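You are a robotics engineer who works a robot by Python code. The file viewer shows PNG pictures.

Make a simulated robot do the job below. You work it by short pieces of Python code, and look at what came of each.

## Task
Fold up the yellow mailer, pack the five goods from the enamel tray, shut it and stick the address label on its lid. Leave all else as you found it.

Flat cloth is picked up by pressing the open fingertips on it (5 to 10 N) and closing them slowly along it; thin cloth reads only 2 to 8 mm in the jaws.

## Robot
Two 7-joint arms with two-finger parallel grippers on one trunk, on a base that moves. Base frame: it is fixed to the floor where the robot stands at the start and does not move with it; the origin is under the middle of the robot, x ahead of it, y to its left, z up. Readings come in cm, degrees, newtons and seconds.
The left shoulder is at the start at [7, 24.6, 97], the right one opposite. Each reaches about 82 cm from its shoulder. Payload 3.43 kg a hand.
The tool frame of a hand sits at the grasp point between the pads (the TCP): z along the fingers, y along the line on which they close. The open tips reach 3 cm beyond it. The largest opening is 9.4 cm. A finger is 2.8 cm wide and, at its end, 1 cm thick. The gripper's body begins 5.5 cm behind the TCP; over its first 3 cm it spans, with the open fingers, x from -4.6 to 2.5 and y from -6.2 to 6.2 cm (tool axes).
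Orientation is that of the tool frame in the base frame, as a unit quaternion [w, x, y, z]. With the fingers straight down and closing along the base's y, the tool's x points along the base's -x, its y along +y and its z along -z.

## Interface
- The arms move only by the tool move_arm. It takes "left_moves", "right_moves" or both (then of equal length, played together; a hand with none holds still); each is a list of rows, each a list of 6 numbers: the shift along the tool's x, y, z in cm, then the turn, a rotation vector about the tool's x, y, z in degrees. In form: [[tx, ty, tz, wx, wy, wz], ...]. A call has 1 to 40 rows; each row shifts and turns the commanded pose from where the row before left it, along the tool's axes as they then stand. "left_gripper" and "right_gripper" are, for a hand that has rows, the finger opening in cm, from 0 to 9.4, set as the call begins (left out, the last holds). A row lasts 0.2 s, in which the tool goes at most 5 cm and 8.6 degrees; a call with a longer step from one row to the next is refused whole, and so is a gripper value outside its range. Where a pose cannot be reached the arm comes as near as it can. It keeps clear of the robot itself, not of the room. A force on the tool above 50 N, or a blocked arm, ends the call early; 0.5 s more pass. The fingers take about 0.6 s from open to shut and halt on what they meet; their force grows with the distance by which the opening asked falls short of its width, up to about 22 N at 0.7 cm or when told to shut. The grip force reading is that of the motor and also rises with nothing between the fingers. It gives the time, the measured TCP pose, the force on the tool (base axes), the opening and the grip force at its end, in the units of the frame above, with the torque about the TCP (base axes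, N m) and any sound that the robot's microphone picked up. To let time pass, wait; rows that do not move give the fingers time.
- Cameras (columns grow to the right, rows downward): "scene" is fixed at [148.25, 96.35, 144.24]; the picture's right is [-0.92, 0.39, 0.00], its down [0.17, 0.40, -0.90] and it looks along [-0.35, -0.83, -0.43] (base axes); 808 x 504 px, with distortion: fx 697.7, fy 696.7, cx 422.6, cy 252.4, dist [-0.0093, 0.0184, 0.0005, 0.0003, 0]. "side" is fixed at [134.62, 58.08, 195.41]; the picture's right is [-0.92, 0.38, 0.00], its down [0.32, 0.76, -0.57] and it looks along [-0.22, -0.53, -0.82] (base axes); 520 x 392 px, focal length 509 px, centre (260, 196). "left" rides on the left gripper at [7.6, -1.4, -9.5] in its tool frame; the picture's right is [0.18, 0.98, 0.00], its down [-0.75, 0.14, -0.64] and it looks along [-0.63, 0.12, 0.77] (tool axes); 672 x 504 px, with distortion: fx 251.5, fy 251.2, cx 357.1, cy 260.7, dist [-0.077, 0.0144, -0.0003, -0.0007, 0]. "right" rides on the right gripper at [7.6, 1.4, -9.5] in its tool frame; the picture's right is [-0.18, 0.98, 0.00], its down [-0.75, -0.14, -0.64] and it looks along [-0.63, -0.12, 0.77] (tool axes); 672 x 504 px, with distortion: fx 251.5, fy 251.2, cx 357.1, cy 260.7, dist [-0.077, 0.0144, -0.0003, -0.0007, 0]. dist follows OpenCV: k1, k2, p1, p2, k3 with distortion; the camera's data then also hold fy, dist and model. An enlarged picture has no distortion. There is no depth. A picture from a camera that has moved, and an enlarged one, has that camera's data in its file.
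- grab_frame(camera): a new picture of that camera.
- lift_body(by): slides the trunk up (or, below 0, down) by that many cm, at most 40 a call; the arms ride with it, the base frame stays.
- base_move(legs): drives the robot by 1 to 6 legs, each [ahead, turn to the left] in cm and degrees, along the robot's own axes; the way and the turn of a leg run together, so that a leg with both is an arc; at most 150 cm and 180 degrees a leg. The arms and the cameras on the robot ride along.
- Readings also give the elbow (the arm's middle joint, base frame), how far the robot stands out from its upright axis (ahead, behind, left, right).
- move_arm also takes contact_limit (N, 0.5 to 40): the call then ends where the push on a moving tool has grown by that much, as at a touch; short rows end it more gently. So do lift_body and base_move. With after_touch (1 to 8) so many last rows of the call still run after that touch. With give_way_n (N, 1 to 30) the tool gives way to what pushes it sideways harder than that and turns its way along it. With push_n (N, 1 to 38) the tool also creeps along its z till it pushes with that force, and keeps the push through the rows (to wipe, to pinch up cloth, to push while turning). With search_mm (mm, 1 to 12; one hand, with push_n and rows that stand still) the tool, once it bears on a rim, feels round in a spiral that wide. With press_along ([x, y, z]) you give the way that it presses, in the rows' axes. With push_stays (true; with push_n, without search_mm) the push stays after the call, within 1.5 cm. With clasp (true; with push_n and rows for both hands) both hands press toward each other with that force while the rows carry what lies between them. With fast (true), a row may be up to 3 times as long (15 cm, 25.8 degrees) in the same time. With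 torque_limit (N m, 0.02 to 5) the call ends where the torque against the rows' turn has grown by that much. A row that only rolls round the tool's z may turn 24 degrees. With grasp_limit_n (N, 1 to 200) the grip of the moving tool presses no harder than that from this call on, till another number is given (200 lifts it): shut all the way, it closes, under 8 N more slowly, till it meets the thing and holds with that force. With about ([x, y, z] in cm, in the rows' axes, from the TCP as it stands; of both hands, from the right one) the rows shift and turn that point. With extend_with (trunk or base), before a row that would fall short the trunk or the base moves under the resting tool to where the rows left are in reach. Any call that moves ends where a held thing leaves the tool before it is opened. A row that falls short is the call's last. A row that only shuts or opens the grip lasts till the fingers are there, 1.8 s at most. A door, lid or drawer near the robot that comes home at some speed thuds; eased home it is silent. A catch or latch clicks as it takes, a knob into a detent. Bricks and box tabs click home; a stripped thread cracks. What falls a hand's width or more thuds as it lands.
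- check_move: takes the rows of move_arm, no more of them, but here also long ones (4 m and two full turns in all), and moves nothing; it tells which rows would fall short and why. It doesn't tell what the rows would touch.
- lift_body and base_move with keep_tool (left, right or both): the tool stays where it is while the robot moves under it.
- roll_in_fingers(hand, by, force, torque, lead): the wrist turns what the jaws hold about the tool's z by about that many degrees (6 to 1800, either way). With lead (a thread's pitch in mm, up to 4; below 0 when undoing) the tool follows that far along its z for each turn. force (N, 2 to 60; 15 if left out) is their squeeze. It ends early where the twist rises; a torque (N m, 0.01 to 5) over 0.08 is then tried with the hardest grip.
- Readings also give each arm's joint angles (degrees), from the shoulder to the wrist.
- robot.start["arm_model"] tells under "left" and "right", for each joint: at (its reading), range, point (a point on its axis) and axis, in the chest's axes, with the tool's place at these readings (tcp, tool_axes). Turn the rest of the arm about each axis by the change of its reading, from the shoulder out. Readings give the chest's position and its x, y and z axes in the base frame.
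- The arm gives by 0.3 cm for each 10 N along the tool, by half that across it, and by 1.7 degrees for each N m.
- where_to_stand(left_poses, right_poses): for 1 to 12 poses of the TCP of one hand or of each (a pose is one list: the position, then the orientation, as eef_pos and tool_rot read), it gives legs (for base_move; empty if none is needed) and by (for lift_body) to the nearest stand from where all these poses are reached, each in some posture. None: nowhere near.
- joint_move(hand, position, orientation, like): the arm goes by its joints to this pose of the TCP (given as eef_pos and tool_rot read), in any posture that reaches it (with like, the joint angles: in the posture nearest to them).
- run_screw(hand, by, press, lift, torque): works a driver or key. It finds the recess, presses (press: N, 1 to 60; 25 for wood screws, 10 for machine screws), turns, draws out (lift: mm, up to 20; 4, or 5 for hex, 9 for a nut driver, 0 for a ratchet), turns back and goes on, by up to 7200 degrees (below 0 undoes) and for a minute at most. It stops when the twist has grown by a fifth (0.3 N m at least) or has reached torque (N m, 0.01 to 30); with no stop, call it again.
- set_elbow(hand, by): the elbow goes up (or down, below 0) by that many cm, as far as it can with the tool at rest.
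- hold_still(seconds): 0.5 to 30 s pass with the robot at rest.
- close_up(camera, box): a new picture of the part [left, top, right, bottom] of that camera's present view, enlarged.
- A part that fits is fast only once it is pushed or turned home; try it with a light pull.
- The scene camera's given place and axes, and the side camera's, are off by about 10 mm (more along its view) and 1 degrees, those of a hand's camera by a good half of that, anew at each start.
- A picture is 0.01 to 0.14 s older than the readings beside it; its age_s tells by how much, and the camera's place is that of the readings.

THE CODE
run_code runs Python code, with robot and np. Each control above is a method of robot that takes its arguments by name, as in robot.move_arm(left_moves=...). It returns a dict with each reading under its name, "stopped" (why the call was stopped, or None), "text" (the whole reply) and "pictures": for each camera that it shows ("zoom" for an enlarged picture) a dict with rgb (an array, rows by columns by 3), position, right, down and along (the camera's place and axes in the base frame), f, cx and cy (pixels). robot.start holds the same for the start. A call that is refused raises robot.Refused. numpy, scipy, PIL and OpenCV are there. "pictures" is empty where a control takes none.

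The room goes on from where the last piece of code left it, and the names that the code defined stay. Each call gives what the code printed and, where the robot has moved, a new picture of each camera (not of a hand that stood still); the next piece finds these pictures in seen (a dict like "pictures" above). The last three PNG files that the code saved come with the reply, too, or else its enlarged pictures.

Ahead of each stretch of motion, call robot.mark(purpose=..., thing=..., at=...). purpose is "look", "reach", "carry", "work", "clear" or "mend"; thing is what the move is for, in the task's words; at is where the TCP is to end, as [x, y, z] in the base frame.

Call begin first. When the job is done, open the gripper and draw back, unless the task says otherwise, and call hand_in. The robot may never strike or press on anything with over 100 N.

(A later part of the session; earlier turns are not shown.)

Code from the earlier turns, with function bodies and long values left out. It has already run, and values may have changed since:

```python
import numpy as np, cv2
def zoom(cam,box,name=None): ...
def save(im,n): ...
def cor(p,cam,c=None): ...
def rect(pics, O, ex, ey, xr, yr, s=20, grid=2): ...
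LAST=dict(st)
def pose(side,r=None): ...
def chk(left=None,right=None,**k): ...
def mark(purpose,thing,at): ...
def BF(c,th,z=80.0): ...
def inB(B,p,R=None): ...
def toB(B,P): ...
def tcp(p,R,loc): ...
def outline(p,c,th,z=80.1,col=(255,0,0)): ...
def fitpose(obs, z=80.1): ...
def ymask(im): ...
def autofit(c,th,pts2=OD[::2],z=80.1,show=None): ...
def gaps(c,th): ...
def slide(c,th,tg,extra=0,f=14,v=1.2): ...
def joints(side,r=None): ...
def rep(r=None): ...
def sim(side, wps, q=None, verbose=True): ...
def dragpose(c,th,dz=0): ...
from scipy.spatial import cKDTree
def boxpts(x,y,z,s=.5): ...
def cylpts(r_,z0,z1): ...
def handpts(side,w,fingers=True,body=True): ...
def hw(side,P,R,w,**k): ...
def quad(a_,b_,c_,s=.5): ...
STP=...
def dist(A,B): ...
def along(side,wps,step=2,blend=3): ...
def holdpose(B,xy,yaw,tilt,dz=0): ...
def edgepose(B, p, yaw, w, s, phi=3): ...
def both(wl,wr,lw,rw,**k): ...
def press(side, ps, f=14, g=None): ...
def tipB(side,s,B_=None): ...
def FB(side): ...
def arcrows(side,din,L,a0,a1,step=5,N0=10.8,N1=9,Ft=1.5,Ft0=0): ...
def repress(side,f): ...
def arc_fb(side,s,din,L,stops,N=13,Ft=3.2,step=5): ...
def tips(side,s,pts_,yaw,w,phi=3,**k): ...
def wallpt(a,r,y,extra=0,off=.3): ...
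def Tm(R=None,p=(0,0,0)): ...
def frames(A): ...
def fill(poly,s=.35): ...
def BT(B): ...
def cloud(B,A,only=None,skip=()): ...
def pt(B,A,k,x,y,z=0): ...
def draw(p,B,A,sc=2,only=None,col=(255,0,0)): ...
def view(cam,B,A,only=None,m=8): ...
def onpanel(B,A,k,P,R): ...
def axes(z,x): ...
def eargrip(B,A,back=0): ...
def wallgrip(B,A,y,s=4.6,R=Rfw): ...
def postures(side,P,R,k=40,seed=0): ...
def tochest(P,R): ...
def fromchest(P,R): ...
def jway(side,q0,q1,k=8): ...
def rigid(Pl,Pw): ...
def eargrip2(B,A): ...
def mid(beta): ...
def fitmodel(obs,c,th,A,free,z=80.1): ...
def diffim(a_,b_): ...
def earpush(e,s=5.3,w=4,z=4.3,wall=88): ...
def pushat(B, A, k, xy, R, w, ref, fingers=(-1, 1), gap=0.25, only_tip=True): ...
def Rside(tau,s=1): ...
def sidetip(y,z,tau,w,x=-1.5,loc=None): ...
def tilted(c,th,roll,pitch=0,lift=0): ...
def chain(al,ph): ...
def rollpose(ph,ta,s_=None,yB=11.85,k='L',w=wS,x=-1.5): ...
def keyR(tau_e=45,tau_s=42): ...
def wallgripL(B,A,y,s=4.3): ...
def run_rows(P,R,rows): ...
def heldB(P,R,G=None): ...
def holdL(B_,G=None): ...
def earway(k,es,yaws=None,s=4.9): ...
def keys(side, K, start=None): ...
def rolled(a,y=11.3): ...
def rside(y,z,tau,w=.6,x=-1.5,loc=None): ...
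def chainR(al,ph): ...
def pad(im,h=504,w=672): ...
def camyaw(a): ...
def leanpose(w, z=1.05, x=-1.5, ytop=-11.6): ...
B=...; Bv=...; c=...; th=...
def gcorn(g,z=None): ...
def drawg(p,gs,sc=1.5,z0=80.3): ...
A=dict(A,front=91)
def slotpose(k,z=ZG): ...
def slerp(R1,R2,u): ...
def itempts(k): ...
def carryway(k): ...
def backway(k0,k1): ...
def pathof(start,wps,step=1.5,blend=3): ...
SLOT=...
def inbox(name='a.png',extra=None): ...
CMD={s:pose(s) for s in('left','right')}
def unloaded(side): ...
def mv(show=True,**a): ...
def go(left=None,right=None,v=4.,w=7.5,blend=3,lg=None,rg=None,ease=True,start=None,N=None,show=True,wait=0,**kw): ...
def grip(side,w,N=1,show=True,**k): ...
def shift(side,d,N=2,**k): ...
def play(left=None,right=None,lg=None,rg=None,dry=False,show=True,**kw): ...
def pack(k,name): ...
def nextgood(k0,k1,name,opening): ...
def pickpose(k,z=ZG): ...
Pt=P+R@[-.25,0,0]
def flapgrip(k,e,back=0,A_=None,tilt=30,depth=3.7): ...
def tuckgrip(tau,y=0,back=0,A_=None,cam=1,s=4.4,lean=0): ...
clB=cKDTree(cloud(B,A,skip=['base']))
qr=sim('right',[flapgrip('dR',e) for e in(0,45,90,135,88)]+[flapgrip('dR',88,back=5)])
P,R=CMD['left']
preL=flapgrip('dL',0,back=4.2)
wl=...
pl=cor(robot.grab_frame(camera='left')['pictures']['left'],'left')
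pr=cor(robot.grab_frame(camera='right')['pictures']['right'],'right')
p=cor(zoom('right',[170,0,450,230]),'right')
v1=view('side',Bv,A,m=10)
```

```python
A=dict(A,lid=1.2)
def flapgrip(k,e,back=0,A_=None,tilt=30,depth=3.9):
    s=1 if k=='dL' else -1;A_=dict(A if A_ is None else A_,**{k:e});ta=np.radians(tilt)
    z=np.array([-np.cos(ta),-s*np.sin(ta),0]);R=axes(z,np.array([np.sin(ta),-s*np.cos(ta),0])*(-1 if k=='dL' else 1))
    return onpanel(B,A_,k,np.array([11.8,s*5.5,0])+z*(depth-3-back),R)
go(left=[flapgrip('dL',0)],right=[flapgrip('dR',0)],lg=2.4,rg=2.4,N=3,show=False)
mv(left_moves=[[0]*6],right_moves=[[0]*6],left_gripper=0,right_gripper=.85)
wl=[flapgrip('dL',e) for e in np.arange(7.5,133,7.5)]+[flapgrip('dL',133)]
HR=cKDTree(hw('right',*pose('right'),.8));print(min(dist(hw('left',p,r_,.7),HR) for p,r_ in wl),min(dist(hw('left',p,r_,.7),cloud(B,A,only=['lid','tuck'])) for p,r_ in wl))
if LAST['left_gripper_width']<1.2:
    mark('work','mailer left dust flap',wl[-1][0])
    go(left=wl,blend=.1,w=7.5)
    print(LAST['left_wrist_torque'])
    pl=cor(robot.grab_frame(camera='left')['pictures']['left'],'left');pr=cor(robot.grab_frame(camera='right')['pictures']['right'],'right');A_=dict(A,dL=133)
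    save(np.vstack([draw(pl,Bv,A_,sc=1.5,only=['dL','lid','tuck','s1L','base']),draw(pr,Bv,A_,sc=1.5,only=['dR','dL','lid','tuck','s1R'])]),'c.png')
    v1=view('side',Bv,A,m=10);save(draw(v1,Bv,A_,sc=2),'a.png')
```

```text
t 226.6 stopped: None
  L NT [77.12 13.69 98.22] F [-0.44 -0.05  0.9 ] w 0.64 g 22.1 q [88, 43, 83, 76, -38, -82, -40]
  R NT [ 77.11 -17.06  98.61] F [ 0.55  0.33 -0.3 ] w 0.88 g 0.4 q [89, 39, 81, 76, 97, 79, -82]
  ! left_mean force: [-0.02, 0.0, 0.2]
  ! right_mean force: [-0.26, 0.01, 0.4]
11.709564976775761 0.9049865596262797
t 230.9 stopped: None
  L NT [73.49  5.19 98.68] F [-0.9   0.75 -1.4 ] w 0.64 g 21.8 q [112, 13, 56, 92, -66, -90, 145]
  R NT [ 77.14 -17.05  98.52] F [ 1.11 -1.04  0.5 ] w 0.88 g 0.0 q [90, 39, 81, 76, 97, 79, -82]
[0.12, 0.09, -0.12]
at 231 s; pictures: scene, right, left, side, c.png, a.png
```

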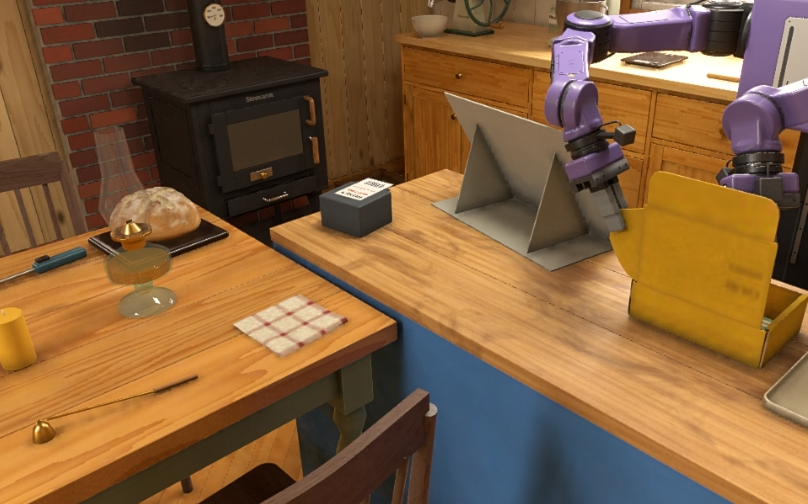

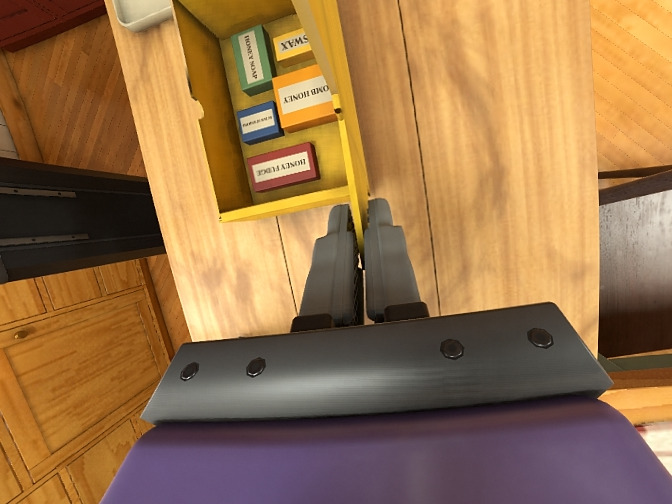

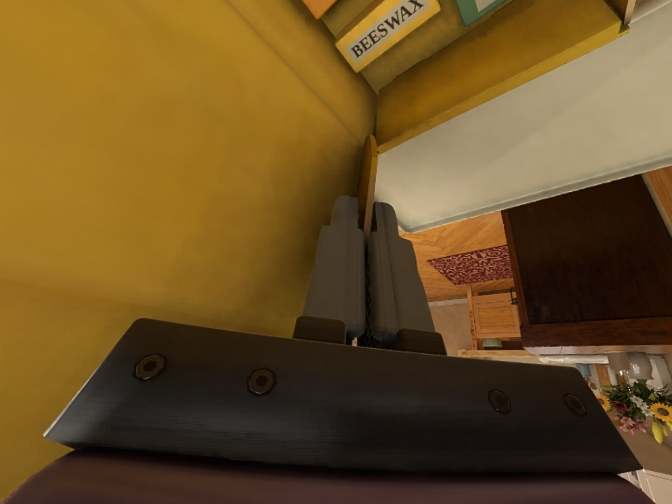

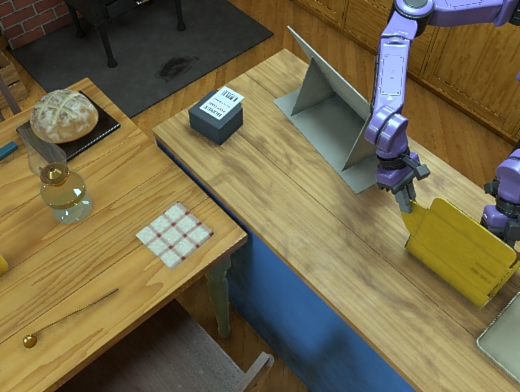

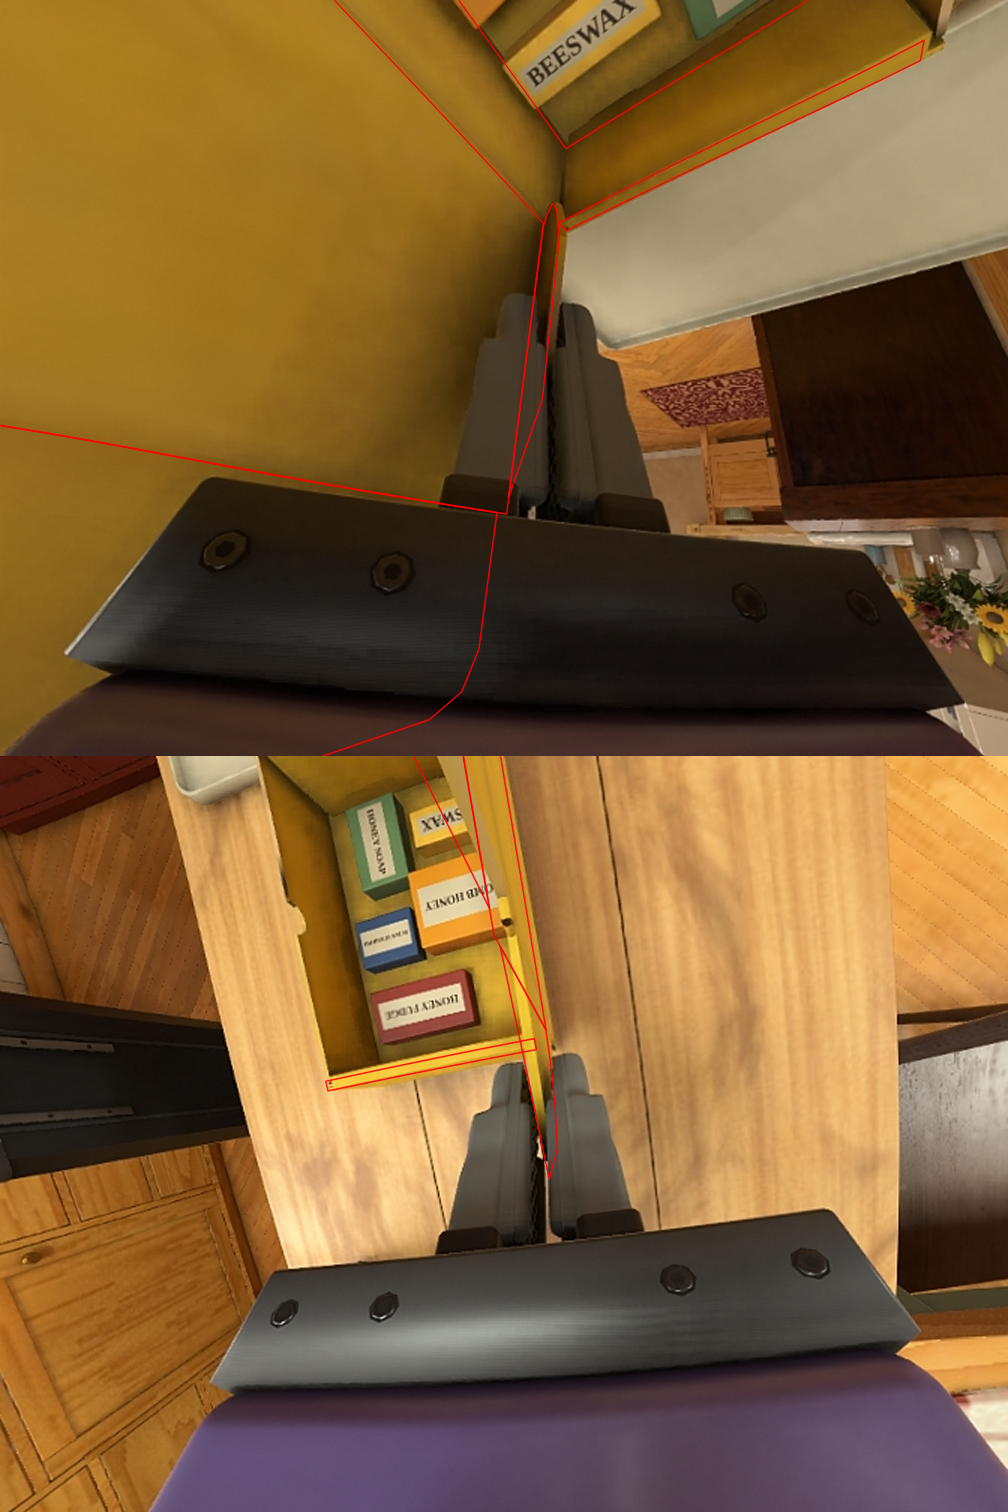

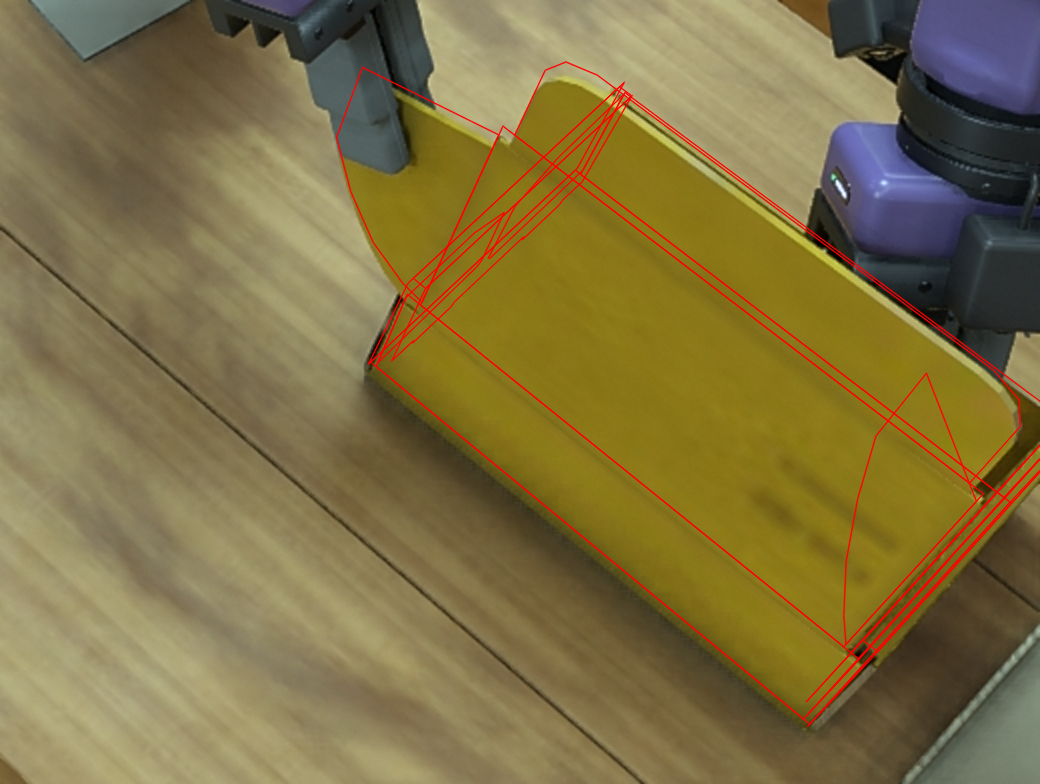

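```python
wl=[flapgrip('dL',e) for e in(125,115,105,96,88)]
mark('clear','mailer left dust flap',wl[-1][0])
go(left=wl,lg=2.2,blend=.1)
pz=cor(zoom('left',[250,60,490,240]),'left')
save(draw(pz,Bv,dict(A,dL=88),sc=1.5,only=['dL','lid','s1L','base']),'a.png')
v1=view('scene',Bv,A,m=10);save(draw(v1,Bv,dict(A,dL=88),sc=1.5),'b.png')
```

```text
t 232.8 stopped: None
  L NT [72.24  8.88 98.37] F [-0.66  0.24  0.3 ] w 2.24 g 0.2 q [109, 38, 60, 111, -91, -70, 98]
  R NT [ 77.1  -17.03  98.53] F [0.26 0.44 0.6 ] w 0.87 g 0.2 q [90, 39, 81, 76, 97, 79, -82]
at 233 s; pictures: scene, left, side, a.png, b.png
```

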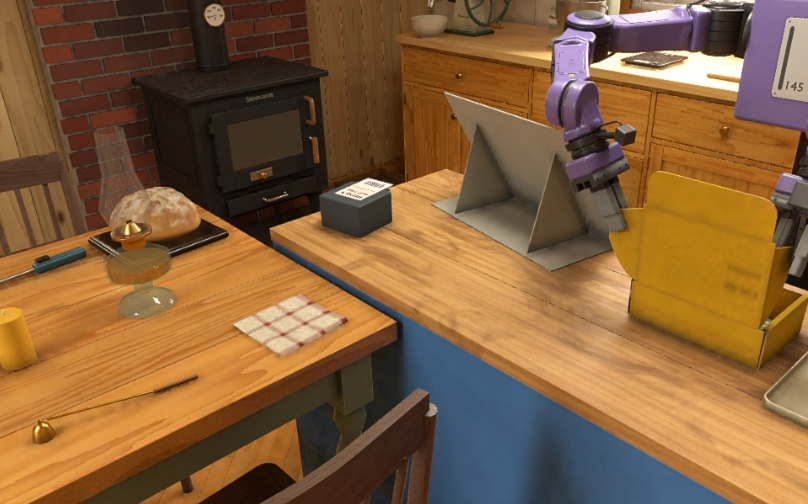

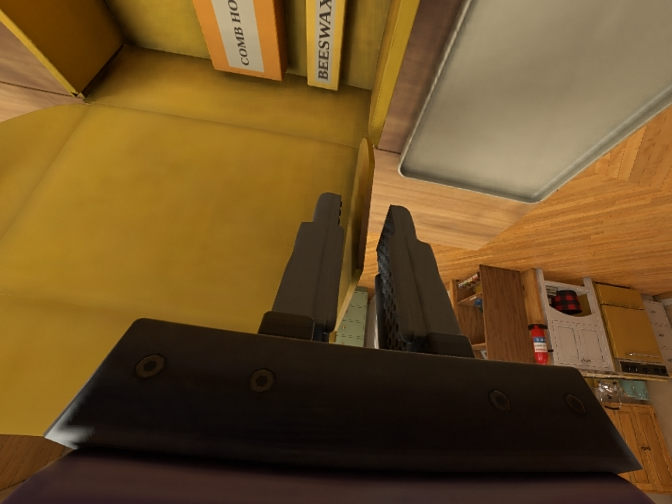

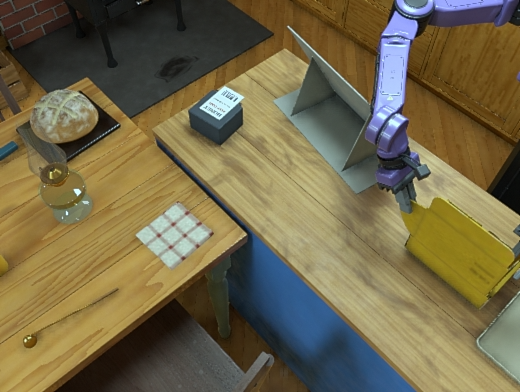

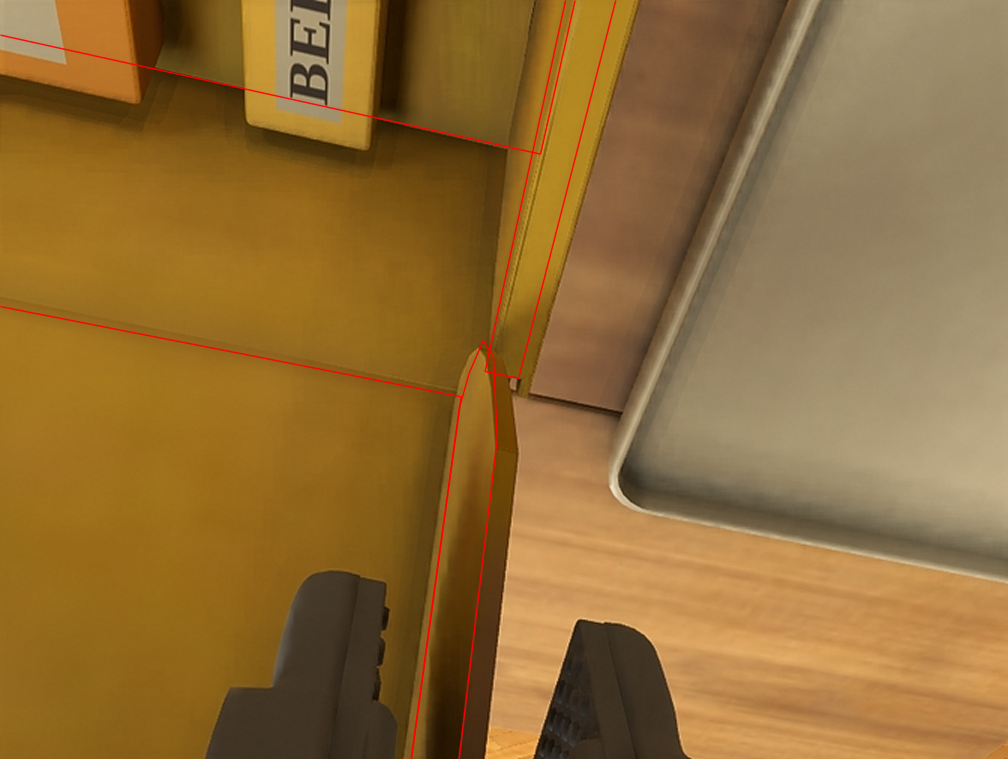

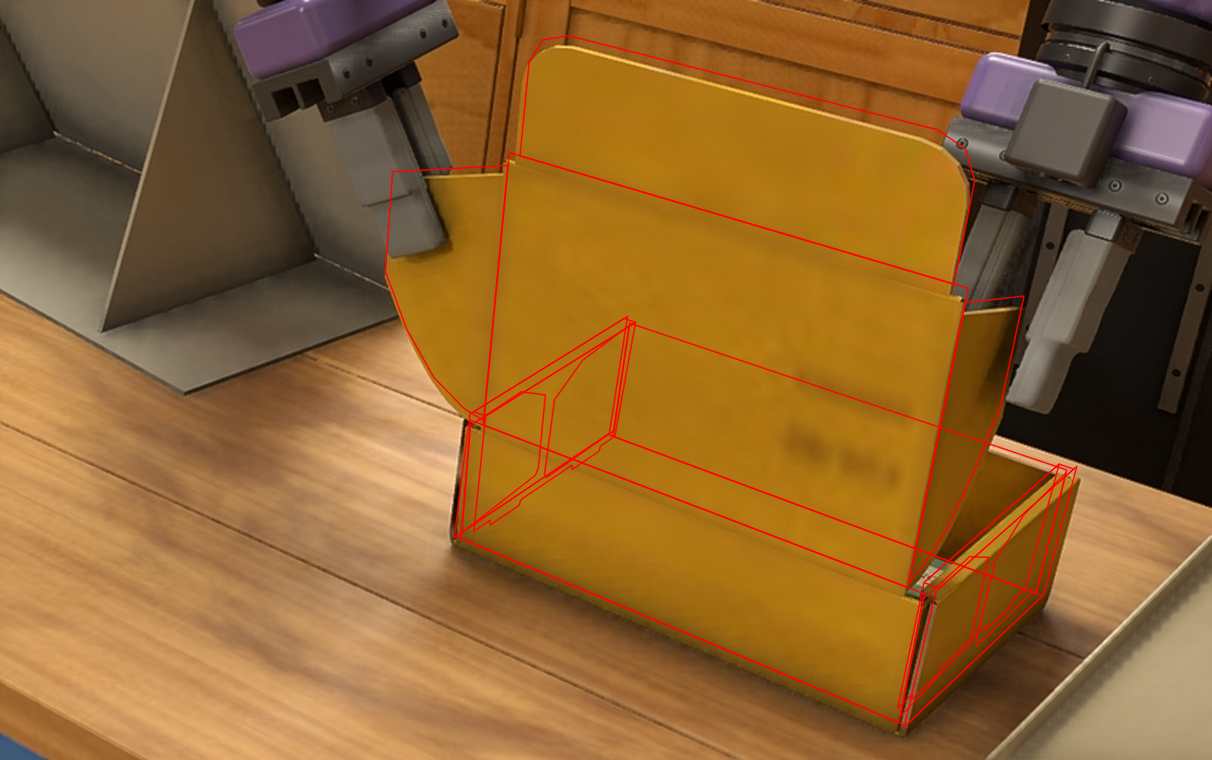

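```python
A=dict(A,dL=88,lid=.8)
Rb_=Rside(55,1)
def bstop(x): return tcp(inB(B,[x,8.2,2.7]),Rb_,[0,0,3]),Rb_
P,R=CMD['left']
wl=[flapgrip('dL',88,back=3),flapgrip('dL',88,back=5.4),(inB(B,[1.5,15.5,21]),slerp(R,Rb_,.3)),(inB(B,[7,17,12]),slerp(R,Rb_,.8)),(bstop(10.6)[0]+B[1]@[0,3.5,1.5],Rb_),bstop(10.2)]
clB=cKDTree(cloud(B,A,skip=['base']));pp=along('left',wl,2,2)
print([round(dist(hw('left',p,r_,1.6),clB),1) for p,r_ in pp]);print('lowest',min(hw('left',p,r_,1.6)[:,2].min() for p,r_ in pp))
h=hw('left',*bstop(9.3),.6);hb=np.array([toB(B,x) for x in h]);print('over tray',hb[hb[:,1]>14.5][:,2].min(),'dist at 9.3',dist(h,clB))
_=sim('left',wl);chk(left=wl,blend=2);
```

```text
[0.7, 0.7, 1.0, 0.6, 1.5, 2.3, 2.4, 2.5, 2.6, 2.8, 2.9, 2.5, 1.6, 0.6, 0.9, 0.9, 0.7]
lowest 81.47552632027792
over tray 3.7253851008256333 dist at 9.3 0.05658634229398324
  sim l [113, 40, 61, 114, -86, -73, 98] err 0.0 elbow [ 48.  38. 129.] wrist [ 62.   9. 118.]
  sim l [116, 41, 62, 117, -82, -76, 98] err 0.0 elbow [ 47.  38. 130.] wrist [ 61.   9. 120.]
  sim l [109, 58, 65, 115, -74, -62, 72] err 0.0 elbow [ 43.  44. 125.] wrist [ 64.  20. 118.]
  sim l [81, 52, 78, 81, -31, -59, 21] err 0.0 elbow [ 45.  42. 117.] wrist [ 74.  29. 106.]
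  sim l [68, 33, 86, 50, -12, -74, 9] err 0.0 elbow [ 49.  35. 111.] wrist [79. 28. 97.]
  sim l [67, 30, 85, 50, -14, -69, 8] err 0.0 elbow [ 50.  33. 110.] wrist [79. 25. 96.]
every row is in reach
at 233 s; pictures: scene, side
```

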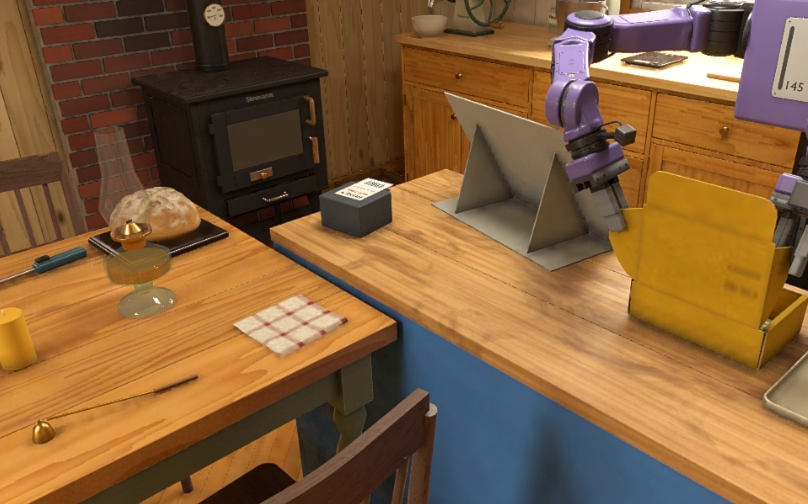

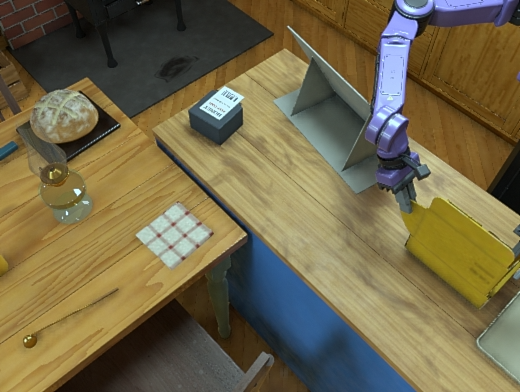

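```python
wl=[flapgrip('dL',88,back=3),flapgrip('dL',88,back=5.6),(inB(B,[1.5,15.5,21.5]),slerp(R,Rb_,.3)),(inB(B,[7.5,18.5,12]),slerp(R,Rb_,.8)),(bstop(10.8)[0]+B[1]@[0,4,1.7],Rb_),bstop(10.3)]
pp=along('left',wl,2,2);m_=[round(dist(hw('left',p,r_,2.2),clB),1) for p,r_ in pp];print(m_)
mark('reach','mailer back wall',bstop(9.3)[0])
go(left=wl,blend=2)
print(toB(B,pose('left')[0]),toB(B,bstop(10.3)[0]))
pz=cor(robot.grab_frame(camera='left')['pictures']['left'],'left')
save(draw(pz,Bv,A,sc=2),'a.png')
v1=view('scene',Bv,A,m=20);save(draw(v1,Bv,A,sc=1.5),'b.png')
```

```text
[1.0, 1.0, 1.4, 0.9, 1.2, 2.0, 2.4, 2.7, 3.1, 3.6, 4.0, 4.0, 3.2, 1.9, 1.0, 1.2, 1.0, 0.7]
t 235.7 stopped: None
  L NT [78.97  9.13 84.89] F [-0.42 -0.27  0.  ] w 2.24 g 0.1 q [67, 30, 85, 49, -12, -70, 8]
  R NT [ 77.09 -17.04  98.54] F [-0.43  0.58  0.4 ] w 0.87 g 0.1 q [89, 39, 81, 76, 97, 79, -82]
[10.36 10.74  4.64] [10.3  10.66  4.42]
at 236 s; pictures: scene, left, side, a.png, b.png
```

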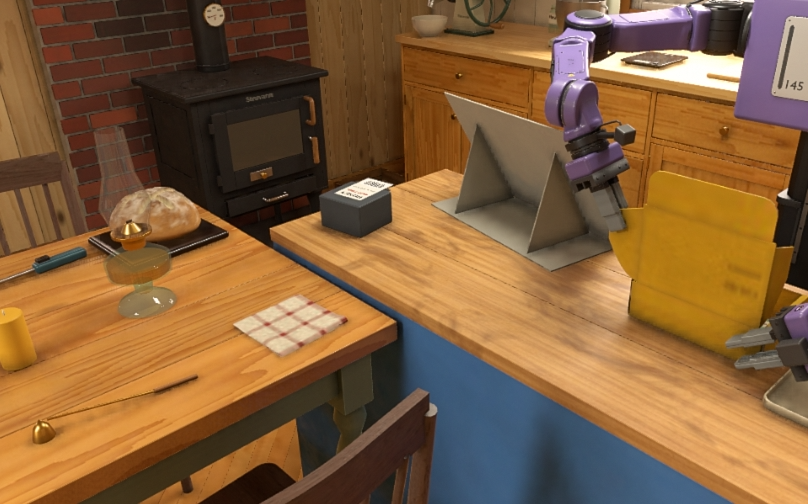

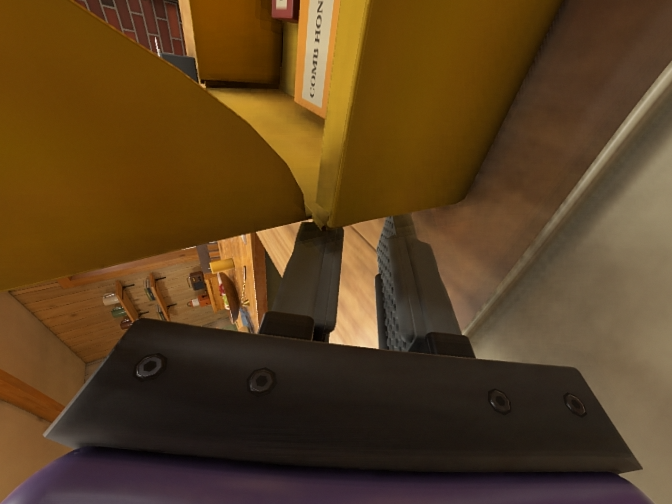

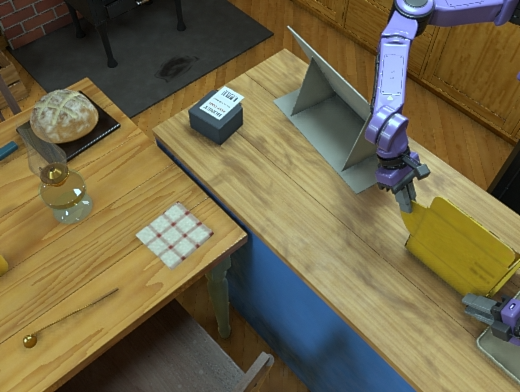

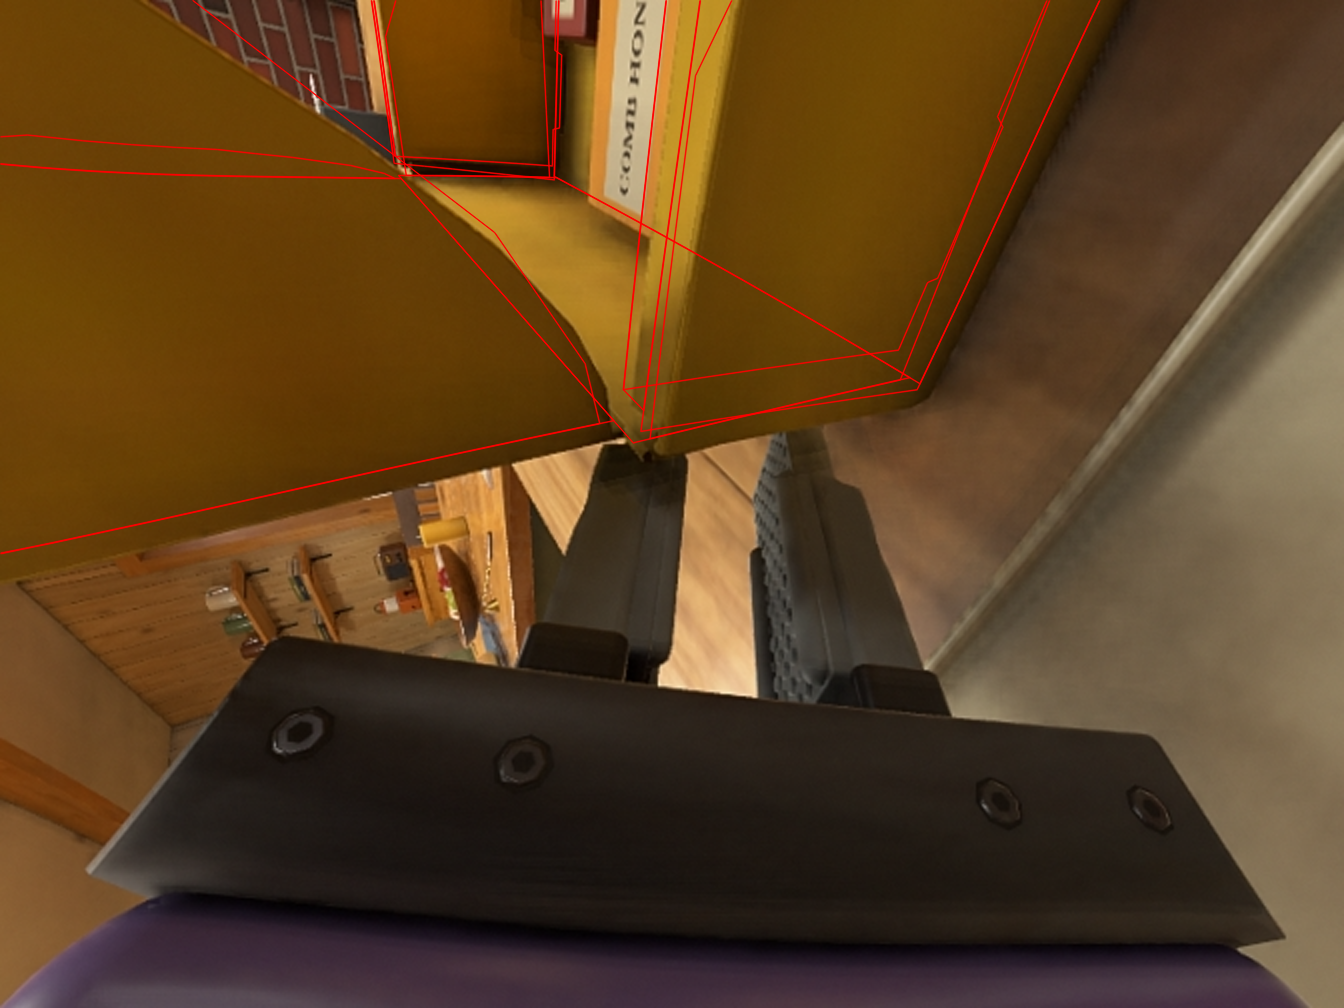

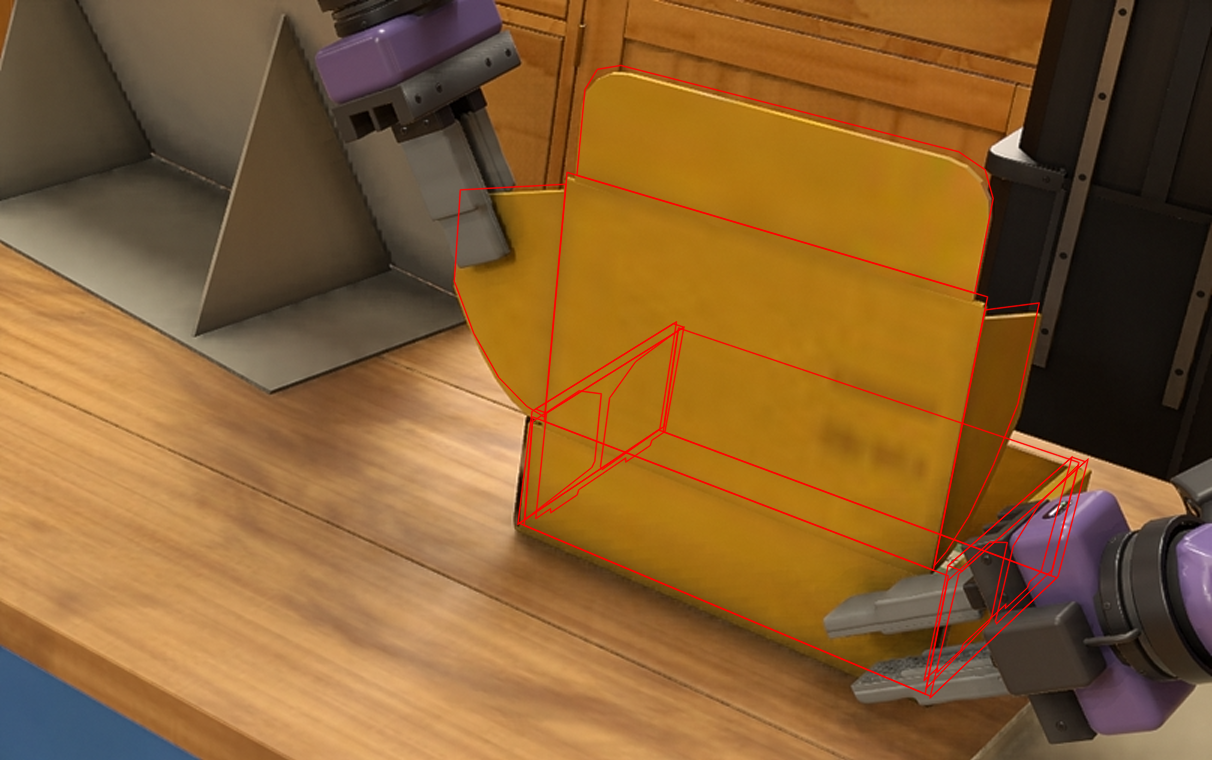

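```python
c=c+np.array([.15,0]);B=BF(c,th,80.25);Bv=BF(c,th,80.2);Rb_=Rside(55,1)
go(left=[bstop(9.2)],right=[CMD['right']],lg=1.2,rg=0,N=2)
A=dict(A,back=88,lid=-2.5)
print(toB(B,pose('right')[0]),toB(B,flapgrip('dR',0)[0]))
wr=[flapgrip('dR',e) for e in np.arange(7.5,133,7.5)]+[flapgrip('dR',133)]
print(min(dist(hw('right',p,r_,.7),STP) for p,r_ in wr),min(dist(hw('right',p,r_,.7),cloud(B,A,only=['lid','tuck'])) for p,r_ in wr))
if LAST['right_gripper_width']<1.2:
    mark('work','mailer right dust flap',wr[-1][0])
    go(right=wr,blend=.1,w=7.5)
    print(LAST['right_wrist_torque'])
    pr=cor(robot.grab_frame(camera='right')['pictures']['right'],'right');A_=dict(A,dR=133)
    save(draw(pr,Bv,A_,sc=2,only=['dR','dL','lid','tuck','s1R','base']),'c.png')
    v1=view('side',Bv,A,m=10);save(draw(v1,Bv,A_,sc=2),'a.png')
```

```text
t 236.5 stopped: None
  L NT [78.11  9.19 84.77] F [ 0.56 -0.52 -0.2 ] w 1.26 g 0.4 q [67, 32, 84, 54, -13, -67, 8]
  R NT [ 77.13 -17.    98.52] F [-0.35 -0.09  0.4 ] w 0.64 g 21.7 q [89, 39, 81, 76, 98, 79, -83]
[  8.48 -15.41  18.27] [  8.51 -15.35  17.98]
6.379917764298123 0.8988504189919904
t 240.9 stopped: None
  L NT [77.94  9.25 84.89] F [ 1.24  0.19 -0.1 ] w 1.22 g 0.1 q [67, 32, 84, 54, -13, -67, 8]
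  R NT [73.36 -8.23 98.86] F [-2.37  2.25  5.9 ] w 0.64 g 21.8 q [100, 12, 70, 85, 44, 106, 82]
[-0.07, 0.1, 0.12]
at 241 s; pictures: scene, right, left, side, c.png, a.png
```

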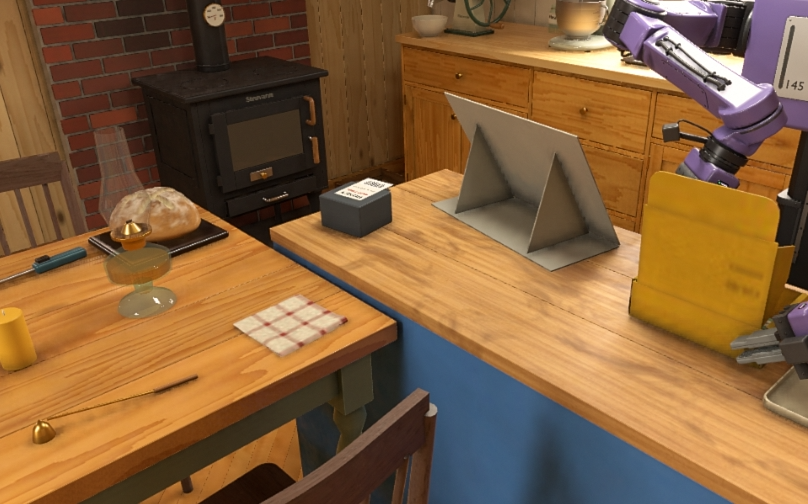

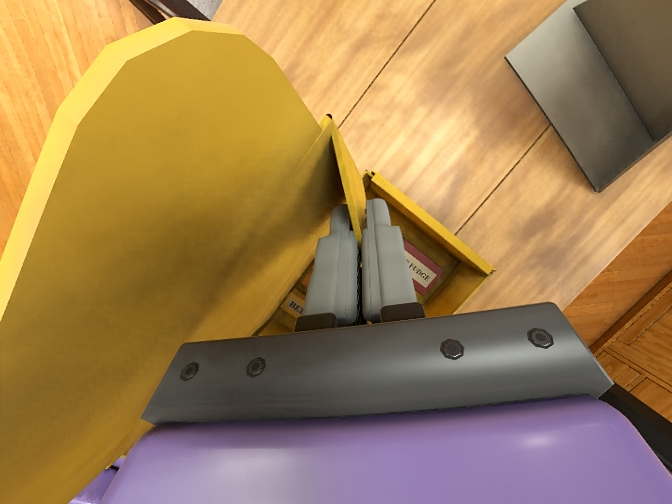

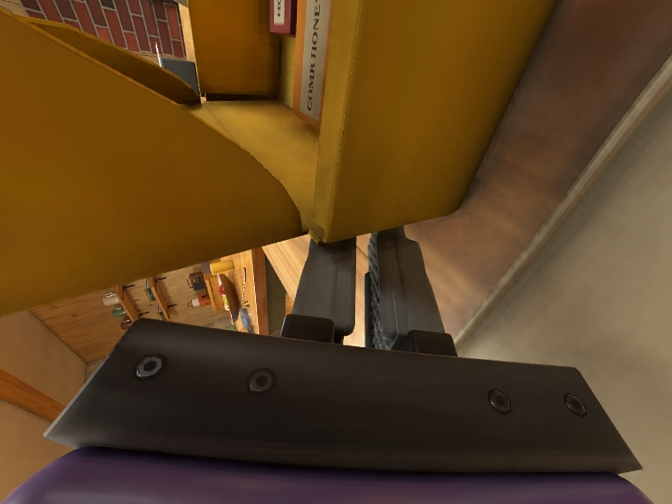

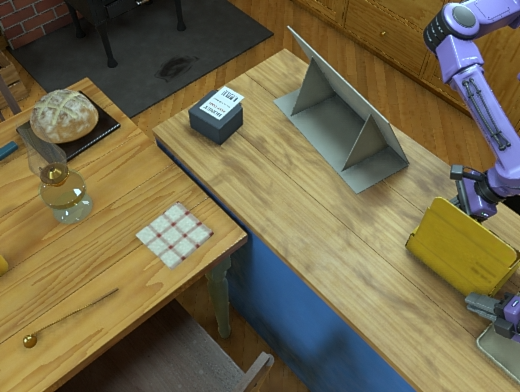

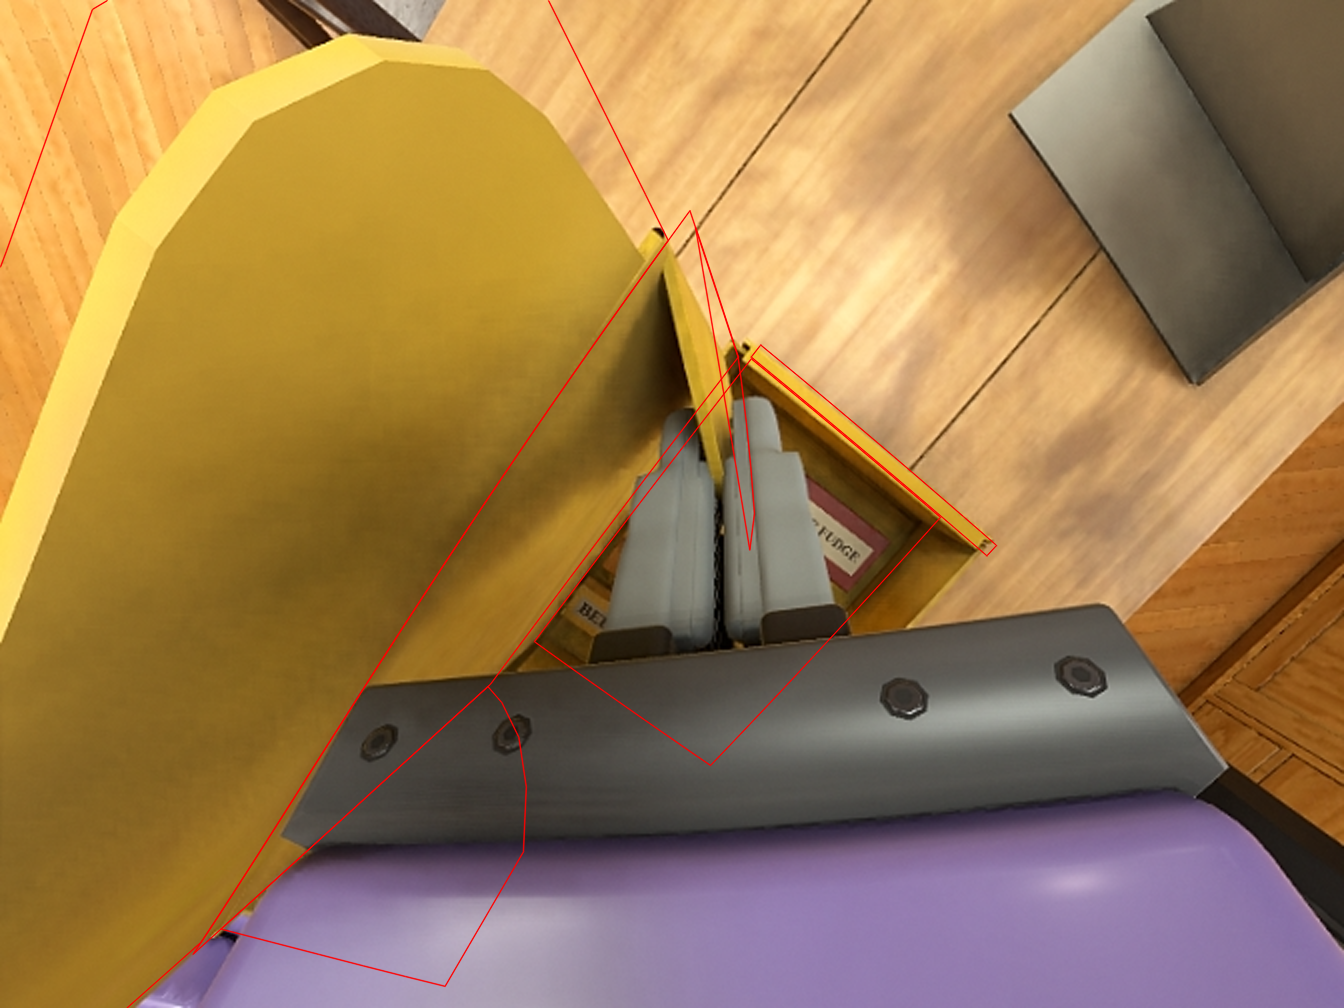

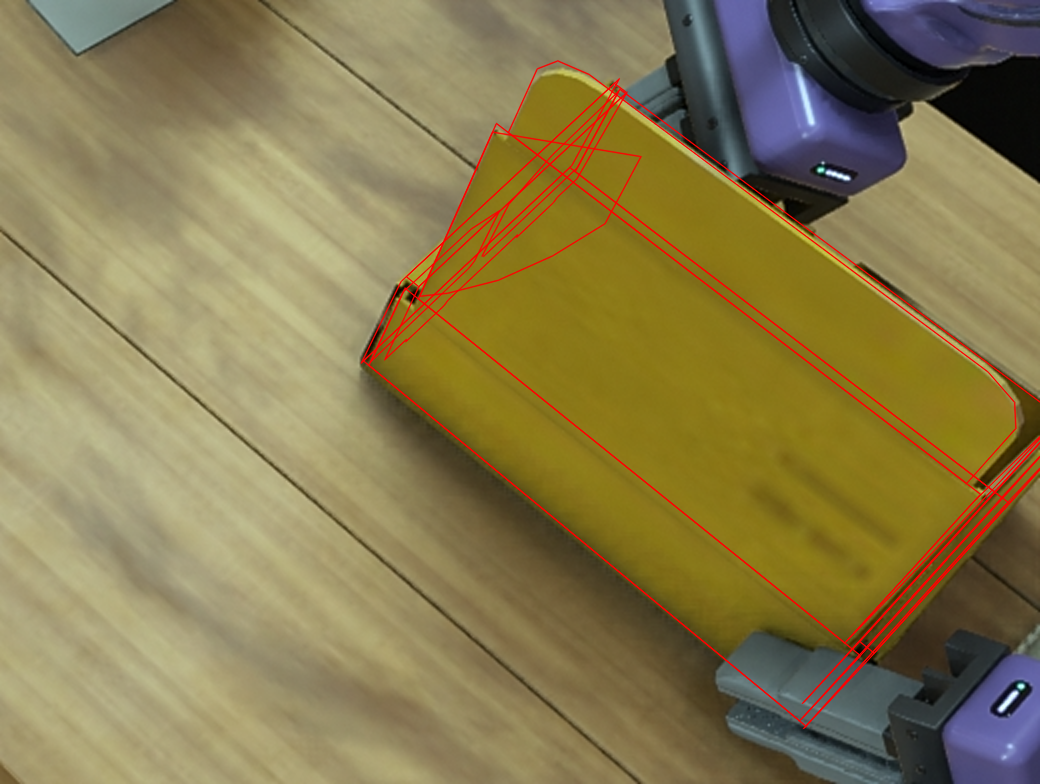

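```python
wr=[flapgrip('dR',e) for e in(125,115,105,96,88)]
mark('clear','mailer right dust flap',wr[-1][0])
go(right=wr,rg=2.2,blend=.1)
A=dict(A,dR=88)
pz=cor(zoom('right',[230,40,510,250]),'right')
save(draw(pz,Bv,A,sc=1.5,only=['dR','lid','s1R','base']),'a.png')
v1=view('side',Bv,A,m=10);save(draw(v1,Bv,A,sc=2),'b.png')
v1=view('scene',Bv,A,m=10);save(draw(v1,Bv,A,sc=1.5),'c.png')
```

```text
t 242.7 stopped: None
  L NT [77.96  9.24 84.66] F [0.  0.  0.1] w 1.23 g 0.1 q [67, 32, 84, 53, -13, -67, 8]
  R NT [ 72.25 -12.18  98.65] F [-0.24  0.51 -0.4 ] w 2.26 g 0.0 q [99, 34, 72, 107, 44, 81, 55]
at 243 s; pictures: scene, right, side, a.png, b.png, c.png
```

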